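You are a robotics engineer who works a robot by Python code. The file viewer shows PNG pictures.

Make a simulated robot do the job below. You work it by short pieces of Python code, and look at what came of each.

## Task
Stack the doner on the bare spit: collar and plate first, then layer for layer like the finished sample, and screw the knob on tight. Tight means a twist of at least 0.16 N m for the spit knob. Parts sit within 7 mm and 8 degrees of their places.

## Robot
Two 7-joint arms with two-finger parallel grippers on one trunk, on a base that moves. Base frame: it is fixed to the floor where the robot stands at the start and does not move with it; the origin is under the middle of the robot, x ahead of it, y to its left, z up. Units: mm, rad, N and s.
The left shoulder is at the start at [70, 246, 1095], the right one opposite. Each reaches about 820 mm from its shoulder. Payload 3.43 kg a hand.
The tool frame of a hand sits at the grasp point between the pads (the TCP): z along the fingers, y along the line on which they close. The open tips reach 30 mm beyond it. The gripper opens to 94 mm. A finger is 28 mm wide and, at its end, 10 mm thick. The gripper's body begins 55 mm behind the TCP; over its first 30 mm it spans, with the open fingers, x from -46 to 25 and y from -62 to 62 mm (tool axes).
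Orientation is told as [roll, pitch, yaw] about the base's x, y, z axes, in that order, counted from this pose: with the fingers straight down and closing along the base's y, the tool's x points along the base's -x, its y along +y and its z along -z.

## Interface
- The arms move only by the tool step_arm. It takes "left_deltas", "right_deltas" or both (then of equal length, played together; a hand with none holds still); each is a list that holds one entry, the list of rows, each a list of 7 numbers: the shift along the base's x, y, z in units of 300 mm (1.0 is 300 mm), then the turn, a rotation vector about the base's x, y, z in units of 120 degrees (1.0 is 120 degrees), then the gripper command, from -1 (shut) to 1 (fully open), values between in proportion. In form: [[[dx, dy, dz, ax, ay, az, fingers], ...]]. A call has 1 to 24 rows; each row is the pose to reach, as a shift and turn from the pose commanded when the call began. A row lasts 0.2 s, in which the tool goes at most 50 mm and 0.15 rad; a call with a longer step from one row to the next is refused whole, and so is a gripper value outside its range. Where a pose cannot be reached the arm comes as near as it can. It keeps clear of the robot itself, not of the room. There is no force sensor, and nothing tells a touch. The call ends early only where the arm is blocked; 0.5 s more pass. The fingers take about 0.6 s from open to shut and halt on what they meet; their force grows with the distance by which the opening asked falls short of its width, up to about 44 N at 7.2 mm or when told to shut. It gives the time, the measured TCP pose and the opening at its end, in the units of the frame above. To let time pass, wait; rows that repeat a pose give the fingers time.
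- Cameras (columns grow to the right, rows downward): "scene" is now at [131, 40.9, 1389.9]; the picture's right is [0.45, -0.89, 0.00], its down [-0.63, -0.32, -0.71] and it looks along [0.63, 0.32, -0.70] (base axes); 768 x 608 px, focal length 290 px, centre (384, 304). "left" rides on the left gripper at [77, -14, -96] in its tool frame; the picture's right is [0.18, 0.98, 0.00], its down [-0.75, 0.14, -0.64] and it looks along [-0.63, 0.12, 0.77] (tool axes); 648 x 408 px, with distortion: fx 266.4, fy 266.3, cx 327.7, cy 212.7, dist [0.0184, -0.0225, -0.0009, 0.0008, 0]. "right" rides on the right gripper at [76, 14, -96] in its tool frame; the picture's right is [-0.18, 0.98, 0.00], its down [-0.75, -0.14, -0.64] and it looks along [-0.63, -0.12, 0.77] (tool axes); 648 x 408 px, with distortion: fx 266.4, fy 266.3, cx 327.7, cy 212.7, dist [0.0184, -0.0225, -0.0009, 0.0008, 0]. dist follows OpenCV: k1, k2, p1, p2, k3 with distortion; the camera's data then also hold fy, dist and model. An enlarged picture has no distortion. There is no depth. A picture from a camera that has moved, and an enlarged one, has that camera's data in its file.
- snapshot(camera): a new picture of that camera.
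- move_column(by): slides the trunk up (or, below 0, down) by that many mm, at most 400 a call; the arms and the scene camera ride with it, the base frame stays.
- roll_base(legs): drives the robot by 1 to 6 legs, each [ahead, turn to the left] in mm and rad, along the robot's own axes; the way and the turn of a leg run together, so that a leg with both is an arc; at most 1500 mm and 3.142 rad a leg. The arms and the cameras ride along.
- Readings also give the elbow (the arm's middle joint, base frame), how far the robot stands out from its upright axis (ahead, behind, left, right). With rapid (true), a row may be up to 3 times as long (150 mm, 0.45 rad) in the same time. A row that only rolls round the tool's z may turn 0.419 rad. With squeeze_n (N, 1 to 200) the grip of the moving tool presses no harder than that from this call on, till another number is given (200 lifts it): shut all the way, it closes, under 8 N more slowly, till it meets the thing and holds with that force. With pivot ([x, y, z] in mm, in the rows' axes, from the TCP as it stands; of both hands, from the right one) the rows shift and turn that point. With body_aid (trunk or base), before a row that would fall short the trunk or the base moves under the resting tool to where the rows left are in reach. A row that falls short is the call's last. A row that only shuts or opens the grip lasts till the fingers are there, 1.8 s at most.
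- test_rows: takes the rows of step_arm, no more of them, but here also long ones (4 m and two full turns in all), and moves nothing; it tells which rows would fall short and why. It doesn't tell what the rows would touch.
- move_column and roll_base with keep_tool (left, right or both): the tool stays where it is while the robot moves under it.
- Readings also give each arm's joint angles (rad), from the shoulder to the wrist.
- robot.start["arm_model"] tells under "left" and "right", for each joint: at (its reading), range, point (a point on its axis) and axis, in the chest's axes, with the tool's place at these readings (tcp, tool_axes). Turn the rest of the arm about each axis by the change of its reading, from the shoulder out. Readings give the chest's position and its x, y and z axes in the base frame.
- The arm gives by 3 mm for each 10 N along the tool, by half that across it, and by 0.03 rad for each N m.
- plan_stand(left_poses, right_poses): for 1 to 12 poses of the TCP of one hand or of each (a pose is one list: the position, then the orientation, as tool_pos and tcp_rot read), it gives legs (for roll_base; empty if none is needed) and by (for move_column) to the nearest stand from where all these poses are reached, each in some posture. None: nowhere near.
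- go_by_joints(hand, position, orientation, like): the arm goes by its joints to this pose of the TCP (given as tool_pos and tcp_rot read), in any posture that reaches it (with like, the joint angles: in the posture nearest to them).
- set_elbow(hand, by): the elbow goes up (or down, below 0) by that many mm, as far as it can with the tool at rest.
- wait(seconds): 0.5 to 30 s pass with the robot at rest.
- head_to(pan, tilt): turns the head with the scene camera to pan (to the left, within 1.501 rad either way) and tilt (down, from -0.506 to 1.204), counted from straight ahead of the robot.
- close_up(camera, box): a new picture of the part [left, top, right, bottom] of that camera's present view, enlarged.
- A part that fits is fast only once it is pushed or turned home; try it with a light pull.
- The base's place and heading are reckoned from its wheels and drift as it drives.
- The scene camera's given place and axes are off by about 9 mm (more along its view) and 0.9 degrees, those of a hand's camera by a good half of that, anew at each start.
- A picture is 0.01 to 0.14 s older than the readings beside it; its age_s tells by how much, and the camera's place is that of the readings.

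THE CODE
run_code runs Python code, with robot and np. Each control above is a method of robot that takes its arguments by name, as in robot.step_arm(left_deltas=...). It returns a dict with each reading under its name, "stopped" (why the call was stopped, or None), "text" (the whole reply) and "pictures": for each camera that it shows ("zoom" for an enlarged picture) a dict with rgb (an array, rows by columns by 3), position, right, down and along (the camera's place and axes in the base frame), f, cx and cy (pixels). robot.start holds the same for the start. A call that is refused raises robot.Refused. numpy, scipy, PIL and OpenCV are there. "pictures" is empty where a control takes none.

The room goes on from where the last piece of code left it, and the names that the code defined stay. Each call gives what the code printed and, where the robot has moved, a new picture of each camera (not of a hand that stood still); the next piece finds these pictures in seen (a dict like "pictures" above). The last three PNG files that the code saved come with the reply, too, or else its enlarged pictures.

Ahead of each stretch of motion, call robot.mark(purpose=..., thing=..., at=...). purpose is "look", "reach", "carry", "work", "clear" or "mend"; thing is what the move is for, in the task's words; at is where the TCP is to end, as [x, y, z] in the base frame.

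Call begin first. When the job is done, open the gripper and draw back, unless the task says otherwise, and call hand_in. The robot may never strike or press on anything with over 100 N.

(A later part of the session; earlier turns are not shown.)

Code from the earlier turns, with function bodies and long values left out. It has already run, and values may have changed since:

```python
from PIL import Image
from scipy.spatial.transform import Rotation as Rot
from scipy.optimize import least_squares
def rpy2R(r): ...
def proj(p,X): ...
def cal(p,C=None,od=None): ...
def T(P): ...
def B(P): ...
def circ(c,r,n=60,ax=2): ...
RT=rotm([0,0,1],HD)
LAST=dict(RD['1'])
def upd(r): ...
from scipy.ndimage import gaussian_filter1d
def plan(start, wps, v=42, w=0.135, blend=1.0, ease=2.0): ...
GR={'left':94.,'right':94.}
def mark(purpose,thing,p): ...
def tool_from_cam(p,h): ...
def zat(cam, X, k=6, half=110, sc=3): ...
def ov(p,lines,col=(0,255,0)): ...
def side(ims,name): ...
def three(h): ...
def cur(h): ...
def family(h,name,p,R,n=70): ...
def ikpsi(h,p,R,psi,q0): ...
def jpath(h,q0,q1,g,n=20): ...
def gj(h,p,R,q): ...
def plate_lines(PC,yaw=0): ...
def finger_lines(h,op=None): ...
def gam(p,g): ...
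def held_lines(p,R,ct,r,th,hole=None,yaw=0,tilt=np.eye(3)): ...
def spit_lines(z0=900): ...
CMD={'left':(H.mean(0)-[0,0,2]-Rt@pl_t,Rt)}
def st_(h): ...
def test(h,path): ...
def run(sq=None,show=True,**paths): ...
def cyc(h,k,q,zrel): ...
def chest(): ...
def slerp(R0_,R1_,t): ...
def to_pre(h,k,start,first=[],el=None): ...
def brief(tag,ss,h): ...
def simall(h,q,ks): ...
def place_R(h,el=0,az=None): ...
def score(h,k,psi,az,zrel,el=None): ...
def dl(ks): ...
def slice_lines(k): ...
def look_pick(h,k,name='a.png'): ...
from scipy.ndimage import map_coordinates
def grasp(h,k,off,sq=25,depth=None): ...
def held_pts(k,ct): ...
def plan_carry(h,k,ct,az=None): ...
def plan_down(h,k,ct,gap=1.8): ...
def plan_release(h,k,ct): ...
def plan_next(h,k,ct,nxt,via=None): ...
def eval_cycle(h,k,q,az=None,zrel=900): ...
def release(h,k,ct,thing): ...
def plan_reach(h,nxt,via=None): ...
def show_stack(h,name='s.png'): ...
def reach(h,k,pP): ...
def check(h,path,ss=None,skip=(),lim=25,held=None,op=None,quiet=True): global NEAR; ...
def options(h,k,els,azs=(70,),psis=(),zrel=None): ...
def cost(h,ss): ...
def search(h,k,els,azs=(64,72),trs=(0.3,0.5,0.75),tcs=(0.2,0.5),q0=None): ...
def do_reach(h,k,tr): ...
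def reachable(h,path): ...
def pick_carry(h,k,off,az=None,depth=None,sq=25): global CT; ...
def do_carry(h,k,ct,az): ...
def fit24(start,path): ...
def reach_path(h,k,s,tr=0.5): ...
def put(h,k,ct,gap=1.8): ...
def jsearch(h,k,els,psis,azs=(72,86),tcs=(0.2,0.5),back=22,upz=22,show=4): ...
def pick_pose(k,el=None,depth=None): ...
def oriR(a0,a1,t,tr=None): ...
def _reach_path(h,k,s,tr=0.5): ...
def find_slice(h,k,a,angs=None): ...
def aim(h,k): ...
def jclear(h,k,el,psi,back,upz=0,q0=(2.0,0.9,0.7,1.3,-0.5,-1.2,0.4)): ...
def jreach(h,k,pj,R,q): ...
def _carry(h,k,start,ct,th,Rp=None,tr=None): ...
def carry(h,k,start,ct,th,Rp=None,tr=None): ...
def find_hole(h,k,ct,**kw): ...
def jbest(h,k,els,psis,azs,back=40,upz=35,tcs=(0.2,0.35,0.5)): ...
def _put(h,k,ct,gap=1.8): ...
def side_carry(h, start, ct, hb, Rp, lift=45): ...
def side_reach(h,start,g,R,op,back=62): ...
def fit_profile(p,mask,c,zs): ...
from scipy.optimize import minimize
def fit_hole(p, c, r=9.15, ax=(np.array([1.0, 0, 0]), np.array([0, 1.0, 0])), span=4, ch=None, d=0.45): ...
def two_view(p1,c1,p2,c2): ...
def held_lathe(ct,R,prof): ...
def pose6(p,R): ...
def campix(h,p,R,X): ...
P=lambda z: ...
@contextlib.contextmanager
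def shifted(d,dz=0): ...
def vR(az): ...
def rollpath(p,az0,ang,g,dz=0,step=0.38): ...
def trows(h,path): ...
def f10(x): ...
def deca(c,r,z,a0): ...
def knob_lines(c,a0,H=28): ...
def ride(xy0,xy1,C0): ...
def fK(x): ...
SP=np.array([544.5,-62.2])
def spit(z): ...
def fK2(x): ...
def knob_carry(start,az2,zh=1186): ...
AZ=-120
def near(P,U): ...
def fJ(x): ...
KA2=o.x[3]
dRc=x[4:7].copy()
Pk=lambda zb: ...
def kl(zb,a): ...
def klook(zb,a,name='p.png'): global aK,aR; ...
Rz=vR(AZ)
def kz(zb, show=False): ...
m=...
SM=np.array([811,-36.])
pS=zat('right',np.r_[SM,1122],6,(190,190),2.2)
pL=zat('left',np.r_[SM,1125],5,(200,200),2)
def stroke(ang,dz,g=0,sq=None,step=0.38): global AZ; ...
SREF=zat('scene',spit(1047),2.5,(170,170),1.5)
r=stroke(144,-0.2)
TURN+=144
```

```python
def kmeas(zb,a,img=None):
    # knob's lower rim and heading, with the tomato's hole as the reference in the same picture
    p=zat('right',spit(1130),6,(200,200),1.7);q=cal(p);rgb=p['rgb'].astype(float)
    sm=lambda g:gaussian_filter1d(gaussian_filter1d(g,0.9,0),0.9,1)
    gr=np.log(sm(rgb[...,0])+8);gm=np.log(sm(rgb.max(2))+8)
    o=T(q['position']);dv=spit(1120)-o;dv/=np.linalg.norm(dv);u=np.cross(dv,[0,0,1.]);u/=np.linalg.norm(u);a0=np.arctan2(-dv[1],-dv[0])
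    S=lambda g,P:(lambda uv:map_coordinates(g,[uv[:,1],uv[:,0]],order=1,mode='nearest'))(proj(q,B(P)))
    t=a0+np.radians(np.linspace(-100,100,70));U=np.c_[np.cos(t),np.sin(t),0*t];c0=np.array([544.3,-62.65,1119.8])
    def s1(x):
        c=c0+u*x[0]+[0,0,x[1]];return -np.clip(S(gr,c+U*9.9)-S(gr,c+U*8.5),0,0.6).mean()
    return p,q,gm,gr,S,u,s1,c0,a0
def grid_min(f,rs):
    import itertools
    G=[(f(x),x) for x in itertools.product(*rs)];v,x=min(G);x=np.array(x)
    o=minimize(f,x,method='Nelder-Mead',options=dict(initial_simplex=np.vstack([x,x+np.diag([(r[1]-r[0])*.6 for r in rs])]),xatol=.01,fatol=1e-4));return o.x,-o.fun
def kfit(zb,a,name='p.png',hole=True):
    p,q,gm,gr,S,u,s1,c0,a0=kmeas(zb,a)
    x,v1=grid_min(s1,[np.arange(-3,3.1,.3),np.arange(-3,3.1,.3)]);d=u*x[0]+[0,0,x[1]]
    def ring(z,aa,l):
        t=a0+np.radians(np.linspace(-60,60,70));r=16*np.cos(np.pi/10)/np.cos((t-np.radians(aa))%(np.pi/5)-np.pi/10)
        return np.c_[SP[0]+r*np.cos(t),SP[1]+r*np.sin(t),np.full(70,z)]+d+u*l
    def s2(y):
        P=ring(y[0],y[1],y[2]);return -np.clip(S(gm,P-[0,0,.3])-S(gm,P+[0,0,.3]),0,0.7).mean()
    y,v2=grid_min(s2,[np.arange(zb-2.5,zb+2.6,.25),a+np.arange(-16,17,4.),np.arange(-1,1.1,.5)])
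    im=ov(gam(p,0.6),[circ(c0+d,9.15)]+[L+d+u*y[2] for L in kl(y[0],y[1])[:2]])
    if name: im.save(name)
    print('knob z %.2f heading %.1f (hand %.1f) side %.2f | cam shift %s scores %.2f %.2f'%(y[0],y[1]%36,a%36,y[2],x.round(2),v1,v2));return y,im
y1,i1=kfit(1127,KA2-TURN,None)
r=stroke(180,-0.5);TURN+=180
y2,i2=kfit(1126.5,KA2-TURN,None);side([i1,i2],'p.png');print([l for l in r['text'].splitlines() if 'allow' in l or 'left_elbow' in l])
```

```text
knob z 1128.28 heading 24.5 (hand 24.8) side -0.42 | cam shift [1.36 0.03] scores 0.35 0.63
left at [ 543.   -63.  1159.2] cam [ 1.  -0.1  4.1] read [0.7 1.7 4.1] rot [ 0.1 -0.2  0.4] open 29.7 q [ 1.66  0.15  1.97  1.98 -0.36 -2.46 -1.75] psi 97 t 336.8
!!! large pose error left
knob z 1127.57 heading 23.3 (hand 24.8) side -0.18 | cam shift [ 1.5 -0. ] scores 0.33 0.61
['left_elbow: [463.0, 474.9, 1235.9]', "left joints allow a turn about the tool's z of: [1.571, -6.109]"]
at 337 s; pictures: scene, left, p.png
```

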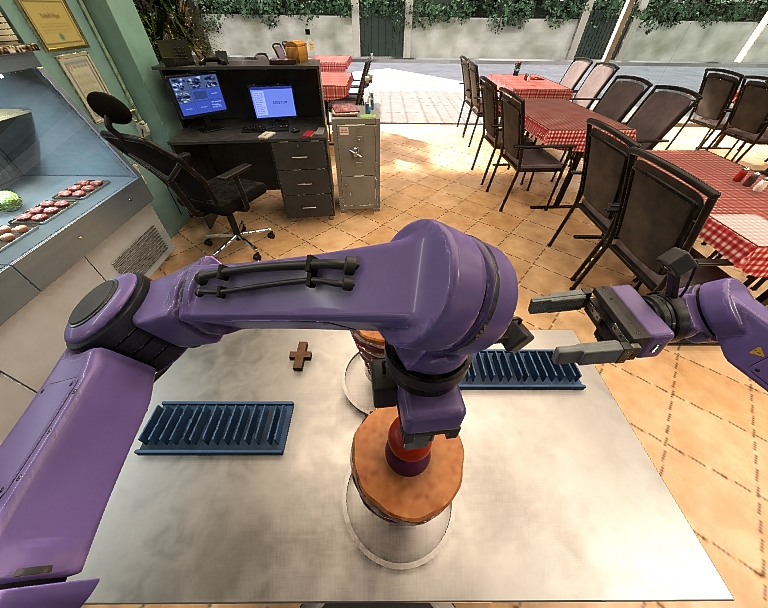

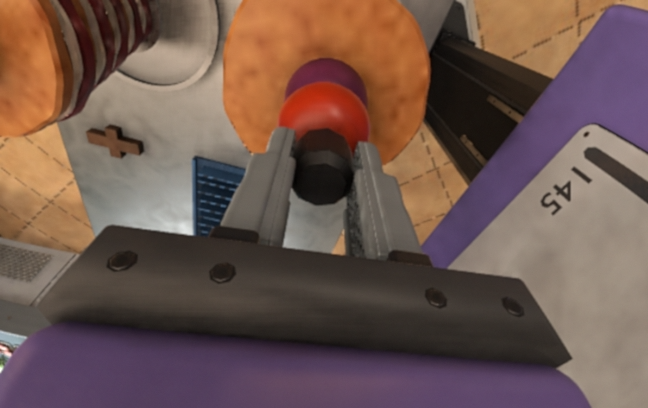

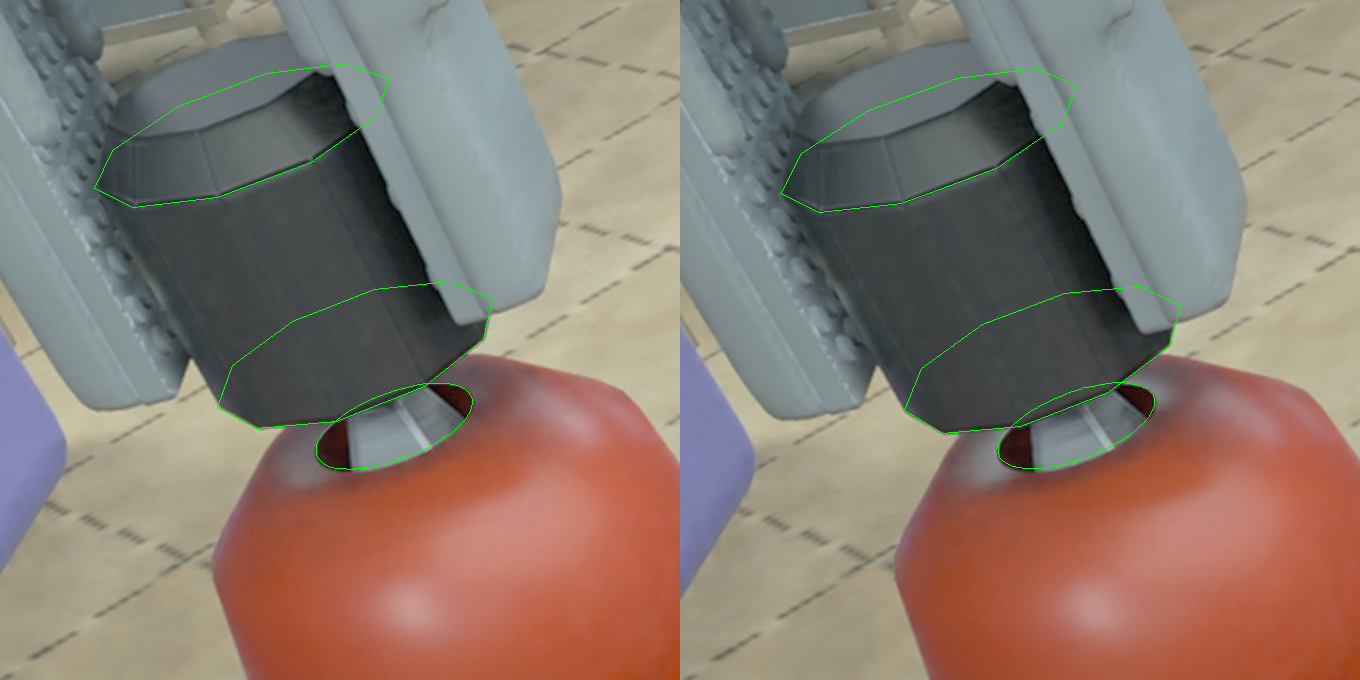

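```python
Sb=np.array([(246,404),(277,443),(380,463),(516,453),(622,413),(660,365)],float);Su=np.array([(284,70),(321,104),(431,116),(576,101),(687,63),(726,22)],float)
def fS(x): return np.r_[near(proj(cal(pS),B(deca(x,16,x[2],x[3]))),Sb),near(proj(cal(pS),B(deca(x,16,x[2]+23.9,x[3]))),Su)]
o=min([least_squares(fS,[811,-36,1121,a]) for a in range(0,36,6)],key=lambda o:o.cost);print(o.x,np.abs(o.fun).max());xs=o.x
pM=zat('right',spit(1108),6,(200,200),1.7);c0=np.array([544.3,-62.65,1119.8])+np.array([0.95,0.31,0])*1.5
prof=[(16,0),(25.3,-7.6),(28.3,-21)]
side([ov(gam(pS,0.7),[circ([xs[0],xs[1],xs[2]+dz],r) for r,dz in prof]).resize((680,680)),ov(gam(pM,0.7),[circ(c0+[0,0,dz],r) for r,dz in prof+[(9.15,0)]])],'c.png')
```

```text
[ 813.57  -34.34 1123.77   17.68] 3.76529937501482
at 337 s; pictures: c.png
```

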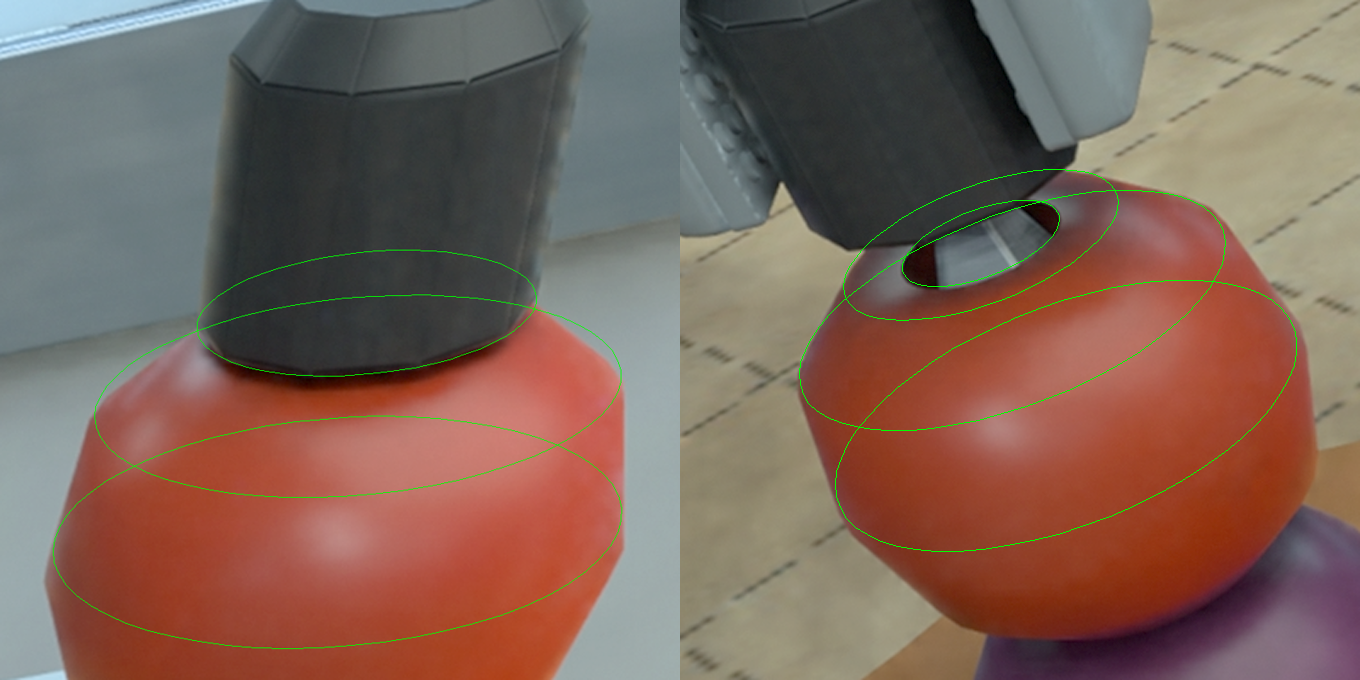

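```python
def roll(ang,dz,g,first=None,sq=None):
    # ang>0: clockwise from above; first: a row that only works the fingers
    global AZ
    n=int(np.ceil(abs(np.radians(ang))/0.405));gv=lambda g:float(np.clip(g/47-1,-1,1))
    rows=([[0,0,0,0,0,0,gv(first)]] if first is not None else [])+[[0,0,dz*i/n/300,0,0,-ang*i/n/120,gv(g)] for i in range(1,n+1)]
    r=upd(robot.step_arm(left_deltas=[rows],**({} if sq is None else dict(squeeze_n=sq))))
    AZ-=ang;CMD['left']=(CMD['left'][0]+[0,0,dz],vR(AZ));GR['left']=g
    c=cur('left');er=np.degrees(Rot.from_matrix(c[1]@CMD['left'][1].T).as_rotvec());er2=np.degrees(Rot.from_matrix(RT.T@rpy2R(LAST['left_tcp_rot'])@CMD['left'][1].T).as_rotvec())
    print('AZ',AZ,'z %.1f'%CMD['left'][0][2],'cam',(c[0]-CMD['left'][0]).round(1),'read',(T(LAST['left_tool_pos'])-CMD['left'][0]).round(1),'rot',er.round(2),er2.round(2),'open',LAST['left_opening'],'q',np.array(LAST['left_joint angles']),'t',LAST['time_s'],r['stopped'] or '')
    if r['stopped']: print(r['text'])
    return r
print(np.degrees(Rot.from_matrix(RT.T@rpy2R(LAST['left_tcp_rot'])@CMD['left'][1].T).as_rotvec()))
r=roll(-324,1.8,44,first=44)
y1,i1=kfit(1127.5,KA2-TURN,None)
if not r['stopped'] and abs(y1[0]-1127.6)<0.6:
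    r=roll(360,-1.25,0,first=0,sq=18);TURN+=360
    y2,i2=kfit(1126.3,KA2-TURN,None);side([i1,i2],'p.png')
else: i1.save('p.png')
```

```text
[-0.05 -0.06  0.45]
AZ -120 z 1161.0 cam [ 1.2 -0.1  0.2] read [2.  0.4 1.4] rot [ 0.17 -0.29  0.37] [ 0.08 -0.31  0.35] open 43.8 q [ 2.84  0.09  1.08  1.98  0.02 -1.32  2.65] t 340.6 
knob z 1128.47 heading 27.4 (hand 24.8) side -0.57 | cam shift [ 0.49 -1.26] scores 0.21 0.34
at 341 s; pictures: scene, left, p.png
```

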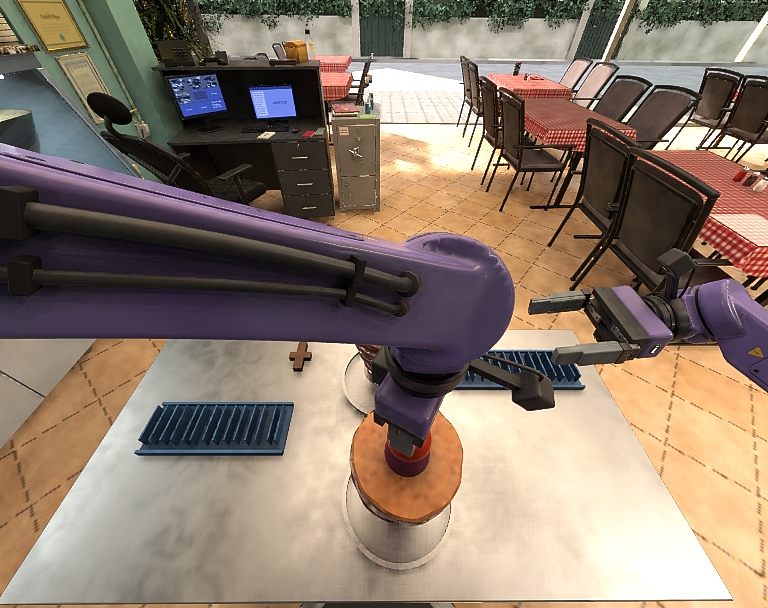

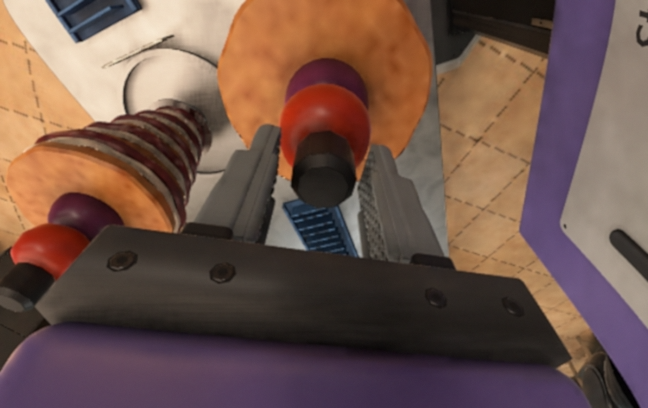

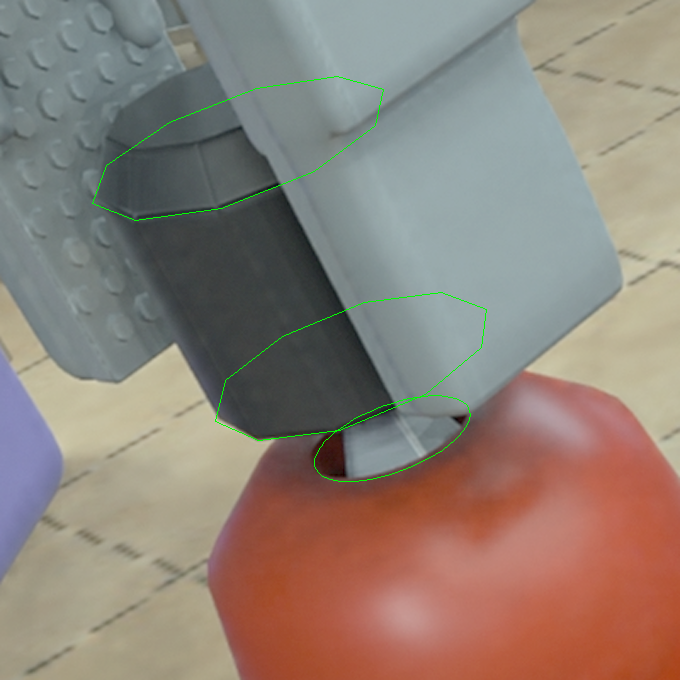

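```python
def roll(ang,dz,g,first=None,sq=None,push=0):
    # ang>0: clockwise from above; first: a row that only works the fingers
    global AZ
    n=int(np.ceil(abs(np.radians(ang))/0.405));gv=lambda g:float(np.clip(g/47-1,-1,1))
    rows=([[0,0,0,0,0,0,gv(first)]] if first is not None else [])+[[0,0,(dz*i/n-push)/300,0,0,-ang*i/n/120,gv(g)] for i in range(1,n+1)]
    r=upd(robot.step_arm(left_deltas=[rows],**({} if sq is None else dict(squeeze_n=sq))))
    AZ-=ang;CMD['left']=(CMD['left'][0]+[0,0,dz-push],vR(AZ));GR['left']=g
    c=cur('left');er=np.degrees(Rot.from_matrix(c[1]@CMD['left'][1].T).as_rotvec());er2=np.degrees(Rot.from_matrix(RT.T@rpy2R(LAST['left_tcp_rot'])@CMD['left'][1].T).as_rotvec())
    print('AZ',AZ,'z %.1f'%CMD['left'][0][2],'cam',(c[0]-CMD['left'][0]).round(1),'read',(T(LAST['left_tool_pos'])-CMD['left'][0]).round(1),'rot',er.round(2),er2.round(2),'open',LAST['left_opening'],'q',np.array(LAST['left_joint angles']),'t',LAST['time_s'],r['stopped'] or '')
    if r['stopped']: print(r['text'])
    LAST['yaw']=(er[2]+er2[2])/2
    return r
BOX=None
def raw():
    global BOX
    if BOX is None:
        p0=robot.snapshot(camera='right')['pictures']['right'];p0['cam']='right';u,v=proj(cal(p0),B(spit(1128)))[0];BOX=[int(u-54),int(v-34),int(u+54),int(v+34)]
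    z=robot.close_up(camera='right',box=BOX)['pictures']['zoom']['rgb'];h,w=z.shape[:2]
    return Image.fromarray((255*(z[h//2-140:h//2+110,w//2-125:w//2+115]/255.)**0.6).astype(np.uint8)).resize((600,625),Image.BICUBIC)
RAW=[raw()]
r=roll(360,-1.25,0,first=0,sq=18,push=1.2);TURN+=360
y2,i2=kfit(1126.8,KA2-TURN,None);RAW.append(raw());side(RAW[-2:],'p.png')
```

```text
AZ -480 z 1158.6 cam [0.7 0.9 1.4] read [1.  0.8 1.2] rot [-0.13 -0.23  0.05] [-0.14 -0.12  0.07] open 30.8 q [ 1.63  0.15  1.98  1.98 -0.36 -2.49 -2.36] t 345.4 
knob z 1126.13 heading 14.7 (hand 24.8) side -0.17 | cam shift [-0.67  0.79] scores 0.32 0.27
at 345 s; pictures: scene, left, p.png
```

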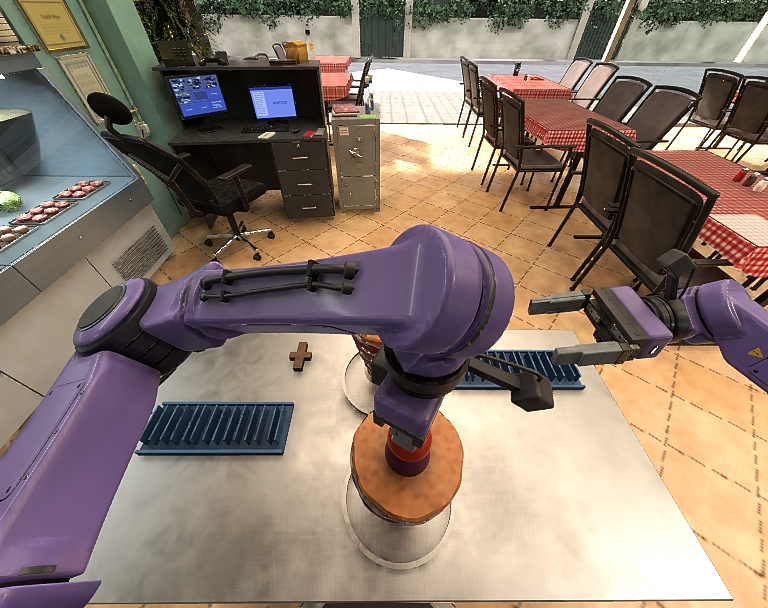

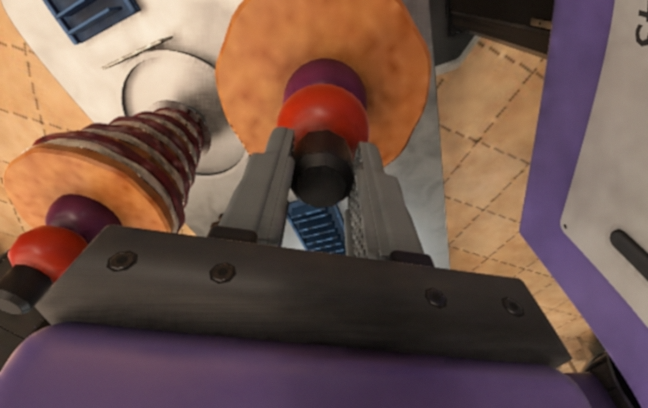

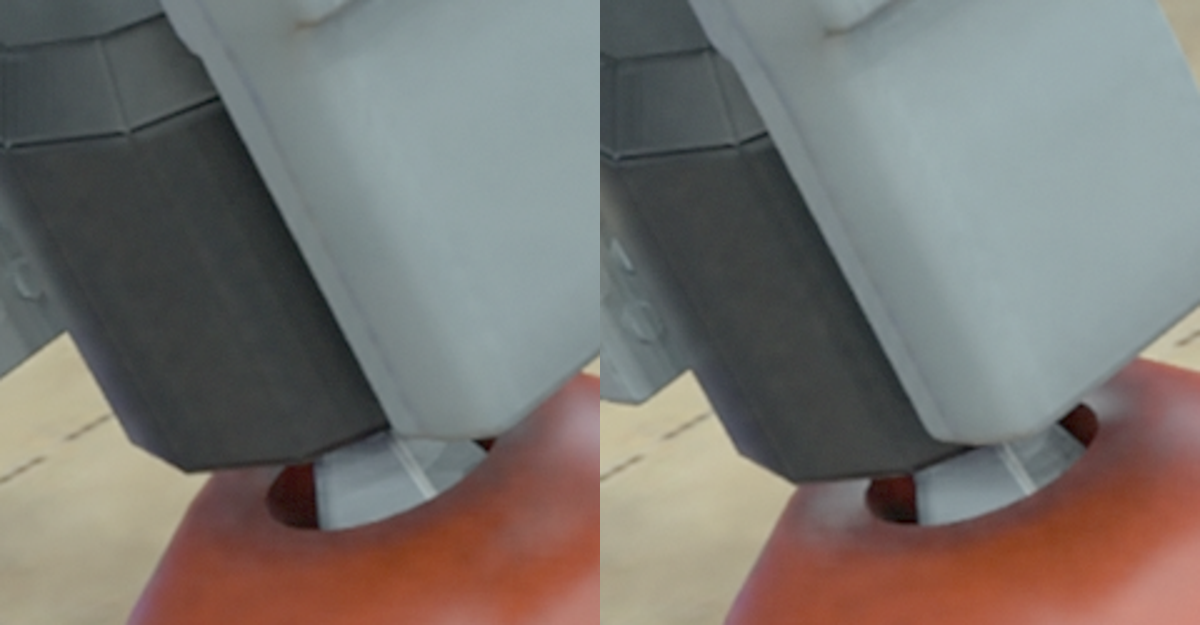

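```python
def khand(name=None):
    # knob's pose in the left hand, from the dark edge lines of its top
    p0=robot.snapshot(camera='left')['pictures']['left'];p0['cam']='left';tp,Rm=tool_from_cam(p0,'left');tp=T(tp);Rm=RT.T@Rm
    p=zat('left',tp+Rm@[0,0,13],4,(200,200),1.5);q=cal(p);g=np.log(p['rgb'].astype(float).mean(2)+8)
    from scipy.ndimage import gaussian_gradient_magnitude as ggm,gaussian_filter as gf
    e=np.minimum(ggm(g,1.6),0.03);e=gf(e,1.0)
    def rings(x):
        out=[]
        for r,dz,rng_ in((11.9,0,(-180,180)),(16,4.1,(-55,55)),(16,4.1,(130,230)),(16,28,(-50,50))):
            t=np.radians(np.linspace(*rng_,60));rr=r*np.cos(np.pi/10)/np.cos((t-np.radians(x[3]))%(np.pi/5)-np.pi/10)
            out.append(np.c_[x[0]+rr*np.cos(t),x[1]+rr*np.sin(t),np.full(60,x[2]+dz)]@Rm.T+tp)
        return out
    def f(x):
        uv=proj(q,B(np.vstack(rings(x))));return -map_coordinates(e,[uv[:,1],uv[:,0]],order=1,mode='nearest').mean()*100
    x,v=grid_min(f,[np.arange(-2,2.1,.5),np.arange(-1,1.1,.5),np.arange(1,9,.7),np.arange(-16,17,4.)])
    im=ov(gam(p,0.55),rings(x))
    if name: im.save(name)
    print('knob in hand: x %.1f y %.1f top %.1f turn %.1f score %.2f'%(*x,v));return x,im
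xk,im=khand('c.png')
```

```text
knob in hand: x -0.6 y 0.4 top 5.0 turn 0.0 score 2.69
at 345 s; pictures: c.png
```

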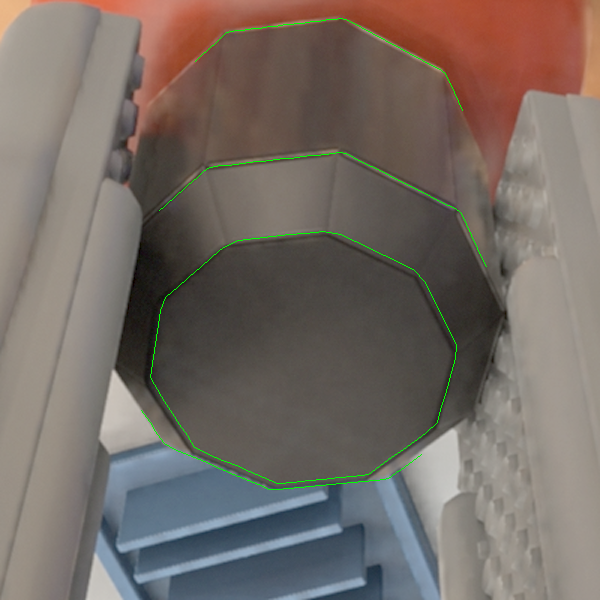

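```python
r=roll(-360,1.6,44,first=44)
if not r['stopped']:
    RAW.append(raw())
    r=roll(360,-1.25,0,first=0,sq=14,push=0.5);TURN+=360
    xk,im=khand();y2,i2=kfit(1125.3,KA2-TURN,None);RAW.append(raw());side(RAW[-2:],'p.png');im.save('c.png')
```

```text
AZ -120 z 1160.2 cam [ 1.9 -0.7  0. ] read [ 0.5 -0.5 -0.9] rot [ 0.08 -0.49  0.49] [ 0.16 -0.29  0.47] open 44.8 q [ 2.83  0.1   1.09  1.98  0.01 -1.32  2.66] t 349.6 
AZ -480 z 1158.4 cam [-0.7  0.4  2.3] read [-0.3  0.7 -0.5] rot [-0.07 -0.24 -0.04] [-0.2  -0.35 -0.1 ] open 30.6 q [ 1.64  0.16  1.97  1.99 -0.37 -2.47 -2.38] t 354.6 
knob in hand: x -1.0 y 0.3 top 6.0 turn -1.5 score 2.76
knob z 1125.28 heading 16.1 (hand 24.8) side 0.42 | cam shift [ 0.54 -1.47] scores 0.27 0.28
at 355 s; pictures: scene, p.png, c.png
```

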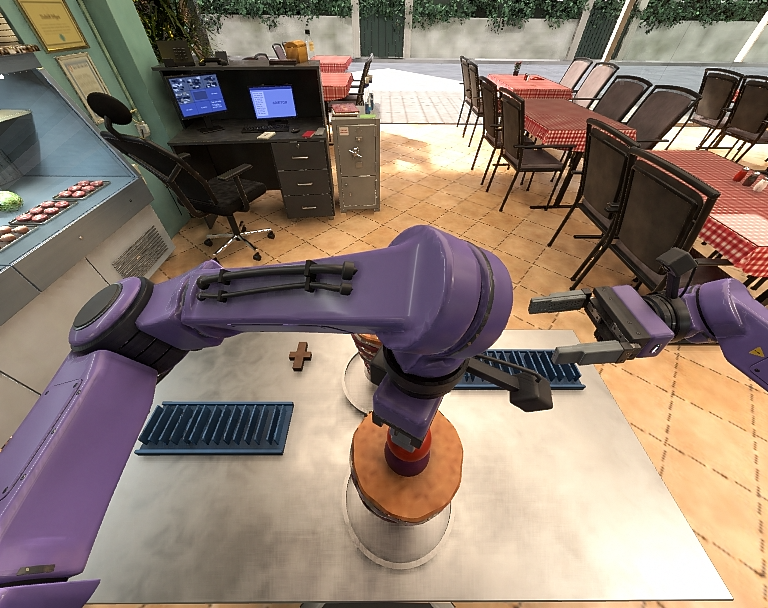

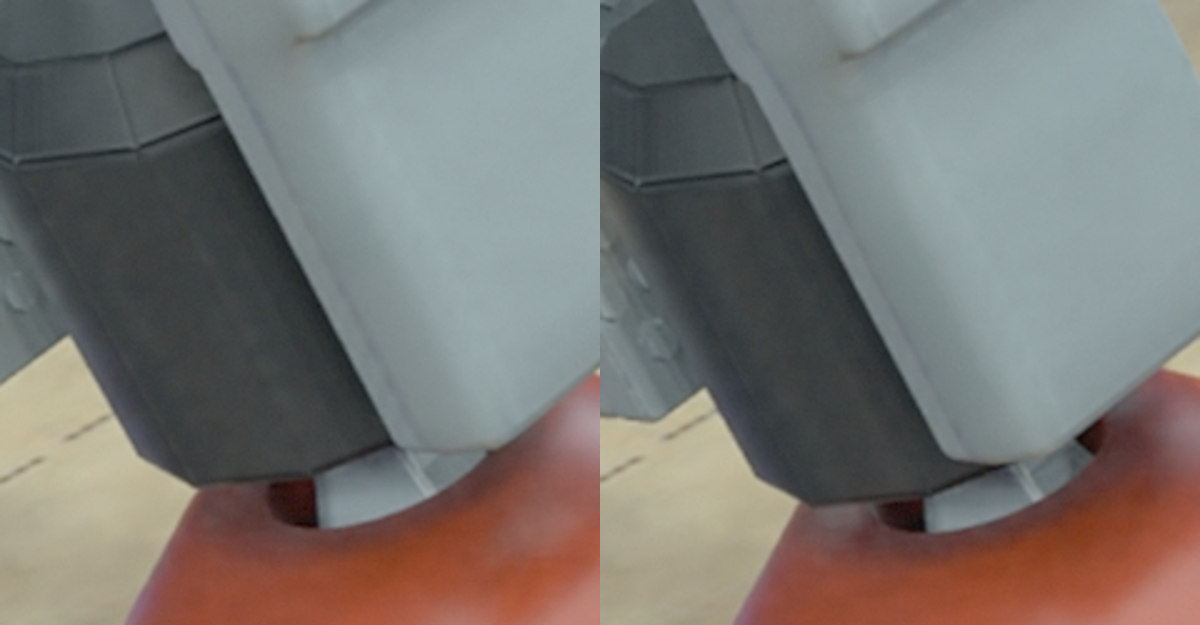

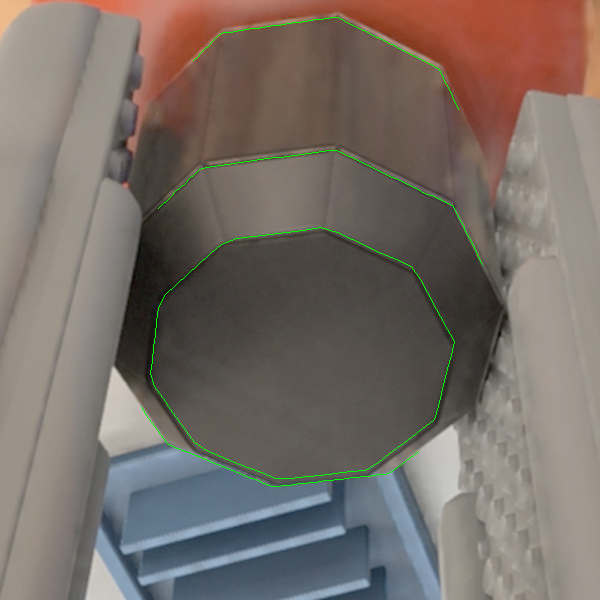

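```python
def careful_turn(up):
    global TURN,xk
    r=roll(-360,up,44,first=44)
    if r['stopped']: return 'stopped'
    RAW.append(raw());ims=[]
    for i in range(3):
        r=roll(120,-0.42,0,first=0 if i==0 else None,sq=14,push=0.4 if i==0 else 0);TURN+=120
        xk,im=khand();ims.append(im.resize((440,440)))
        if r['stopped'] or abs(xk[3])>4 or LAST['left_opening']>31.4: res='resists';break
    else: res='free'
    kfit(1125.3-(TURN-1044)/288,KA2-TURN,None);RAW.append(raw());side(RAW[-2:],'p.png');side(ims,'c.png');return res
print(careful_turn(0.9),TURN)
```

```text
AZ -120 z 1159.3 cam [2.2 0.  0.6] read [1.7 0.5 0.7] rot [0.27 0.08 0.34] [0.26 0.11 0.24] open 43.8 q [ 2.84  0.09  1.08  1.98  0.03 -1.32  2.64] t 358.8 
AZ -240 z 1158.5 cam [0.7 2.4 0.1] read [ 1.1  2.  -0.2] rot [ 0.12 -0.06  0.05] [ 0.01 -0.13  0.09] open 30.9 q [ 2.27  0.26  1.5   1.99 -0.38 -1.71  1.13] t 361.5 
knob in hand: x -1.3 y 0.2 top 5.8 turn -1.1 score 2.83
AZ -360 z 1158.1 cam [1.4 0.9 0.1] read [ 2.6  1.8 -0. ] rot [0.25 0.08 0.36] [ 0.23 -0.06  0.23] open 30.7 q [ 1.74  0.19  1.9   1.98 -0.42 -2.31 -0.42] t 363.5 
knob in hand: x -1.2 y 0.2 top 5.8 turn -1.0 score 2.77
AZ -480 z 1157.7 cam [-0.7  0.5  0.3] read [0.9 0.7 0.3] rot [ 0.03 -0.36 -0.1 ] [ 0.08 -0.31 -0.16] open 30.7 q [ 1.64  0.15  1.98  1.99 -0.36 -2.48 -2.37] t 365.2 
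knob in hand: x -0.8 y 0.4 top 5.3 turn -1.2 score 2.67
knob z 1122.02 heading 25.0 (hand 24.8) side 1.30 | cam shift [-2.84  2.71] scores 0.24 0.17
free 1404
at 365 s; pictures: scene, p.png, c.png
```

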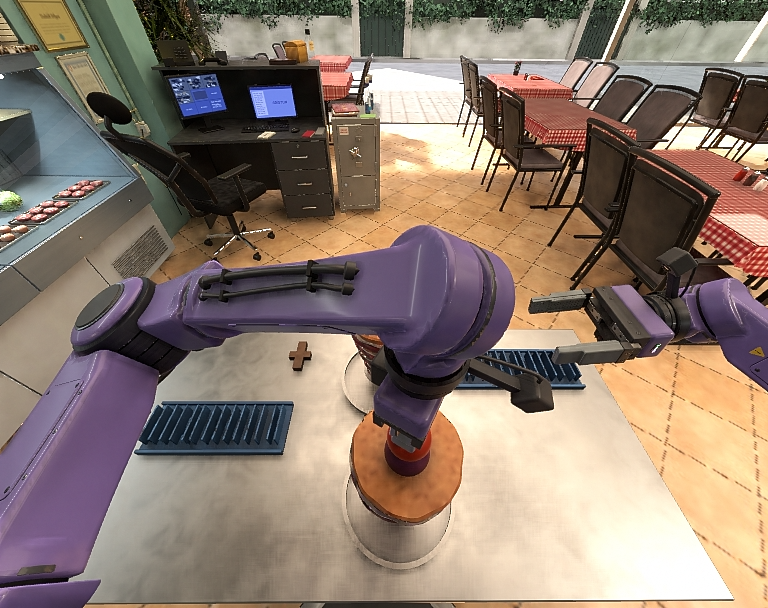

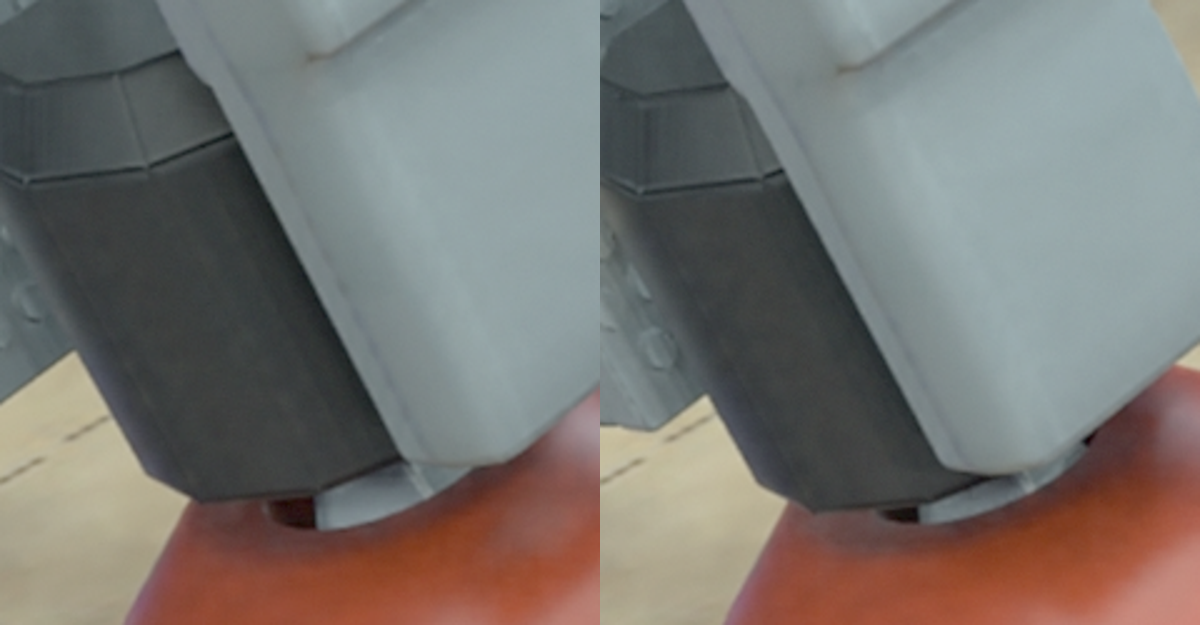

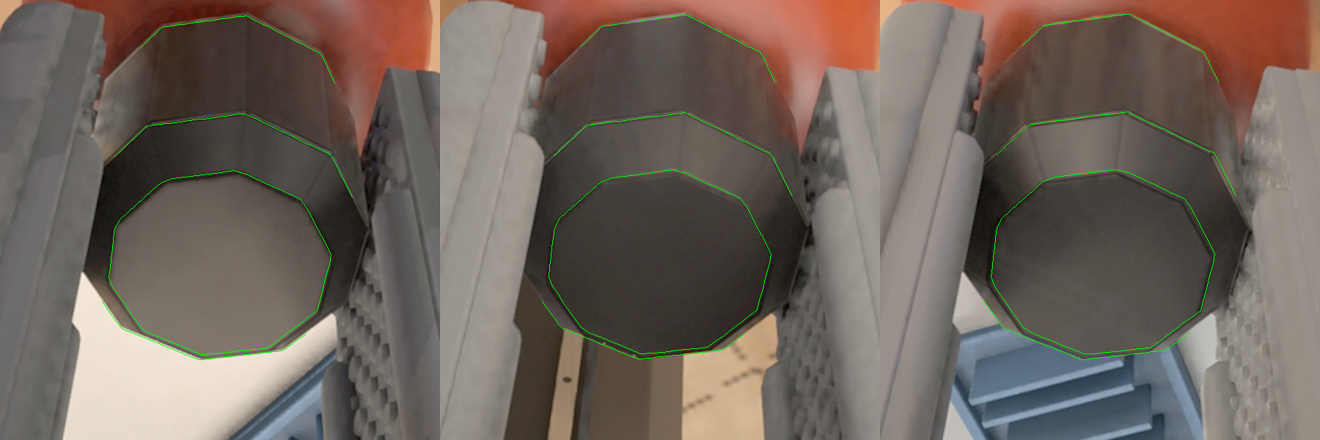

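```python
print(careful_turn(0.5),TURN)
```

```text
AZ -120 z 1158.2 cam [ 1.1 -0.8  0.4] read [1.9 0.2 1.3] rot [ 0.23 -0.36  0.3 ] [ 0.29 -0.3   0.3 ] open 43.5 q [ 2.83  0.09  1.09  1.99  0.01 -1.31  2.65] t 369.4 
AZ -240 z 1157.4 cam [0.3 0.  1.4] read [1.5 0.1 0.7] rot [-0.29 -0.08  0.65] [-0.12 -0.14  0.55] open 31.4 q [ 2.26  0.26  1.5   1.99 -0.39 -1.7   1.15] t 372.1 
knob in hand: x 0.6 y 0.1 top 6.1 turn -11.6 score 2.81
knob z 1125.47 heading 24.1 (hand 12.8) side -1.53 | cam shift [ 2.38 -2.32] scores 0.28 0.39
resists 1524
at 372 s; pictures: scene, left, p.png, c.png
```

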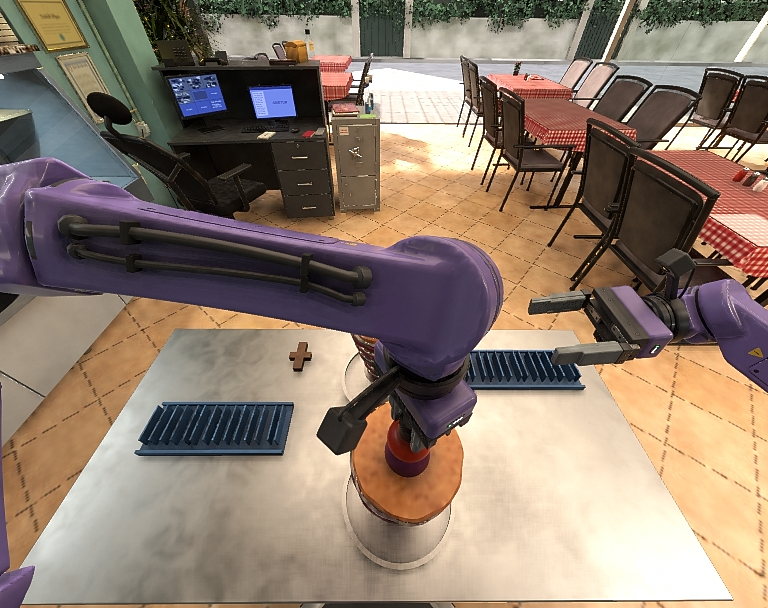

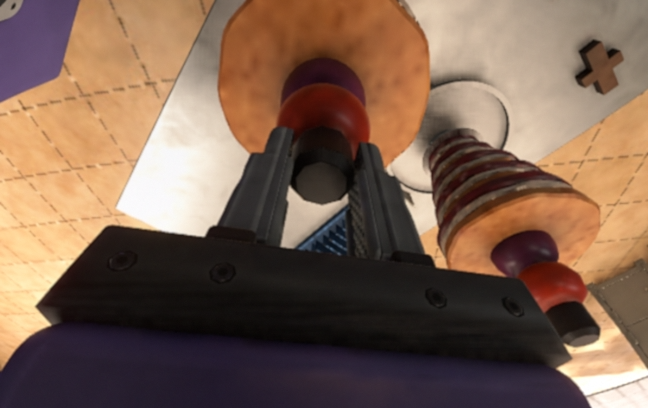

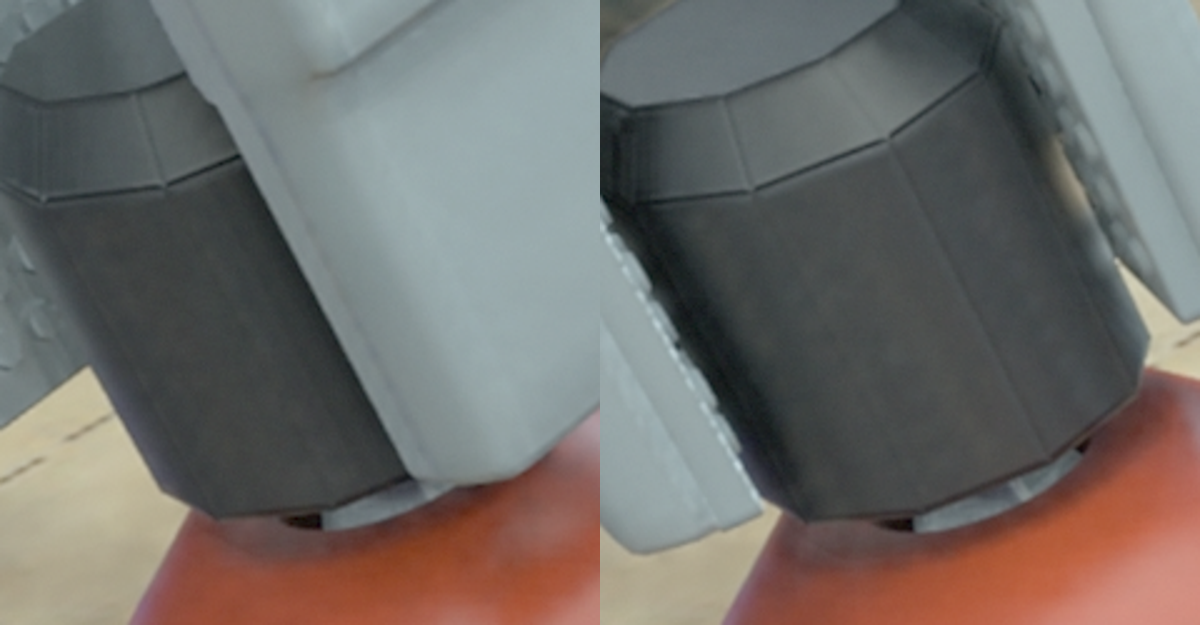

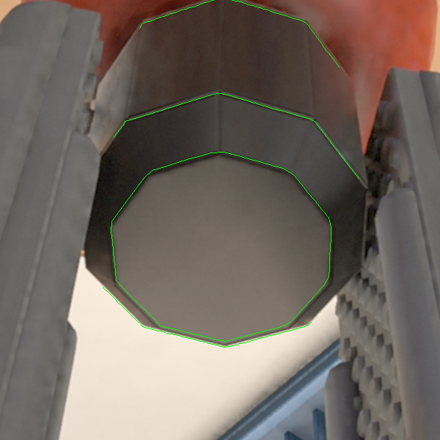

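```python
pS=zat('right',np.array([813,-35,1130.]),6,(200,200),1.7);pL=zat('left',np.array([813,-35,1135.]),4,(200,200),1.7)
side([ov(gam(pS,0.6),[]),ov(gam(pL,0.6),[])],'c.png')
pM=zat('right',spit(1130),6,(200,200),1.7);S2=zat('scene',spit(1047),2.5,(170,170),1.5)
side([ov(SREF,[]),ov(S2,[])],'t.png');ov(gam(pM,0.6),[]).save('p.png')
```

```text
at 372 s; pictures: c.png, t.png, p.png
```

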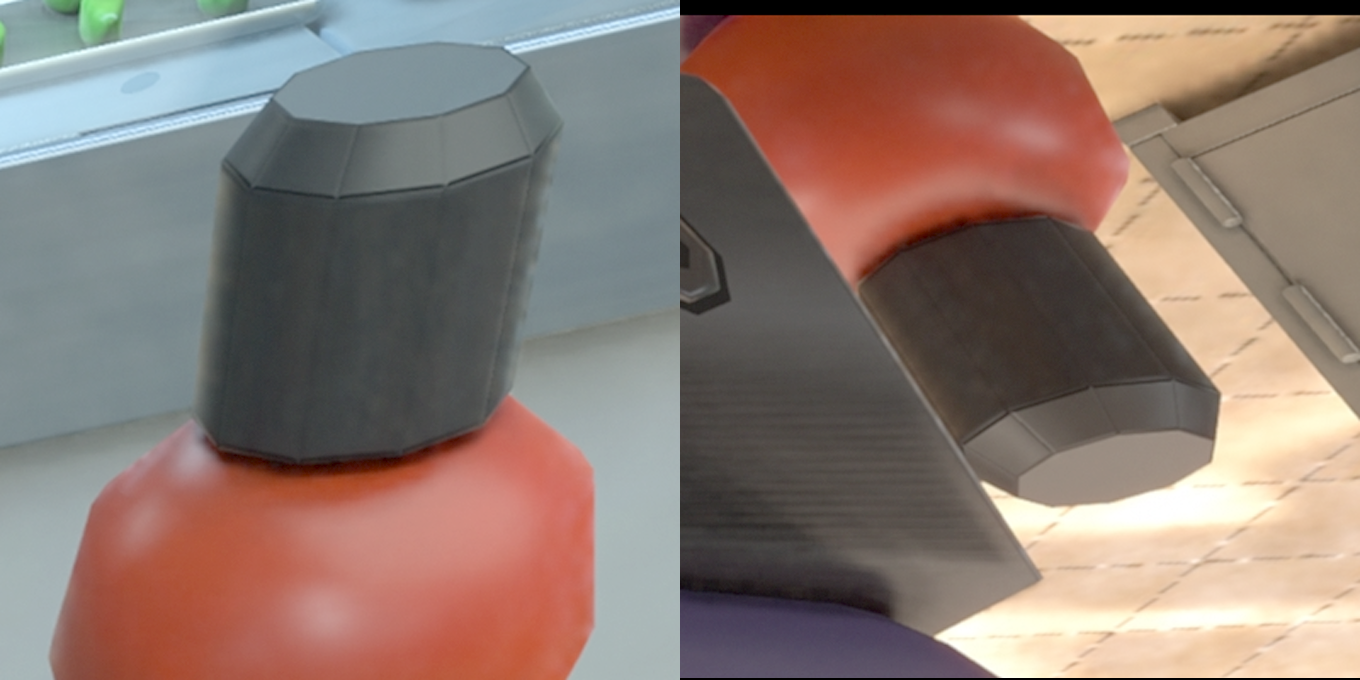

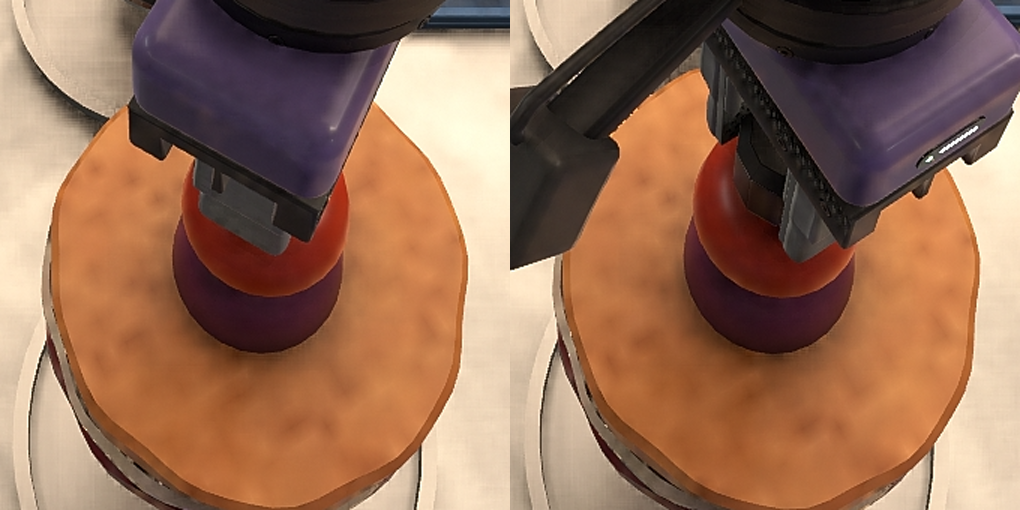

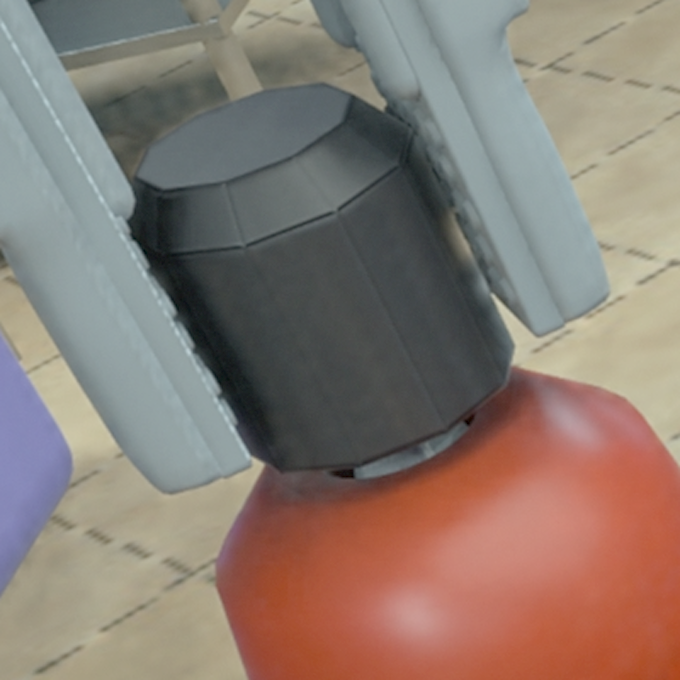

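```python
Sb=np.array([(195,415),(219,448),(302,462),(402,455),(481,428),(511,391)],float);Su=np.array([(222,163),(249,189),(337,197),(445,186),(531,156),(561,124)],float)
SLb=np.array([(859,285),(902,250),(975,226),(1048,217),(1093,233)],float)-[680,0];SLu=np.array([(1009,412),(1091,386),(1171,379),(1219,392)],float)-[680,0]
def fS(x): return np.r_[near(proj(cal(pS),B(deca(x,16,x[2],x[3]))),Sb),near(proj(cal(pS),B(deca(x,16,x[2]+23.9,x[3]))),Su),near(proj(cal(pL),B(deca(x,16,x[2],x[3])+x[4:7])),SLb),near(proj(cal(pL),B(deca(x,16,x[2]+23.9,x[3])+x[4:7])),SLu),x[4:7]*2]
o=min([least_squares(fS,[812,-35,1123,a,0,0,0]) for a in (12,18,24)],key=lambda o:o.cost);print('sample',o.x,np.abs(o.fun).max())
Mb=np.array([(277,471),(358,464),(446,428),(507,381),(515,349)],float);Mu=np.array([(159,255),(244,247),(337,212),(400,166)],float)
def fM(x): return np.r_[near(proj(cal(pM),B(deca(x,16,x[2],x[3]))),Mb),near(proj(cal(pM),B(deca(x,16,x[2]+23.9,x[3]))),Mu),(x[:2]-SP)*2]
o=least_squares(fM,[*SP,1124,24]);print('mine',o.x,np.abs(o.fun).max());KH0=o.x[3]
```

```text
sample [ 815.07  -34.39 1123.54   17.71    0.53   -0.9     0.16] 3.9745901943482522
mine [ 545.43  -61.87 1123.35   23.77] 5.741689129960605
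at 372 s; pictures: none, as the robot has not moved
```

```python
RAW.append(raw())
r=upd(robot.step_arm(left_deltas=[[[0,0,0,0,0,0,-1]]+[[0,0,0,0,0,-a/120,-1] for a in(2,4,6)]],squeeze_n=24))
AZ-=6;TURN+=6;CMD['left']=(CMD['left'][0],vR(AZ))
c=cur('left');er=np.degrees(Rot.from_matrix(c[1]@CMD['left'][1].T).as_rotvec());er2=np.degrees(Rot.from_matrix(RT.T@rpy2R(LAST['left_tcp_rot'])@CMD['left'][1].T).as_rotvec())
print(r['stopped'],er,er2,LAST['left_opening'],c[0]-CMD['left'][0],LAST['left_joint angles'])
xk,im=khand('c.png');RAW.append(raw());side(RAW[-2:],'p.png')
```

```text
None [-0.4   0.23  0.38] [-0.37  0.27  0.36] 30.5 [0.32 0.97 0.31] [2.234, 0.265, 1.52, 1.99, -0.4, -1.724, 1.054]
knob in hand: x 0.4 y 0.2 top 5.8 turn 18.3 score 2.86
at 373 s; pictures: scene, left, c.png, p.png
```

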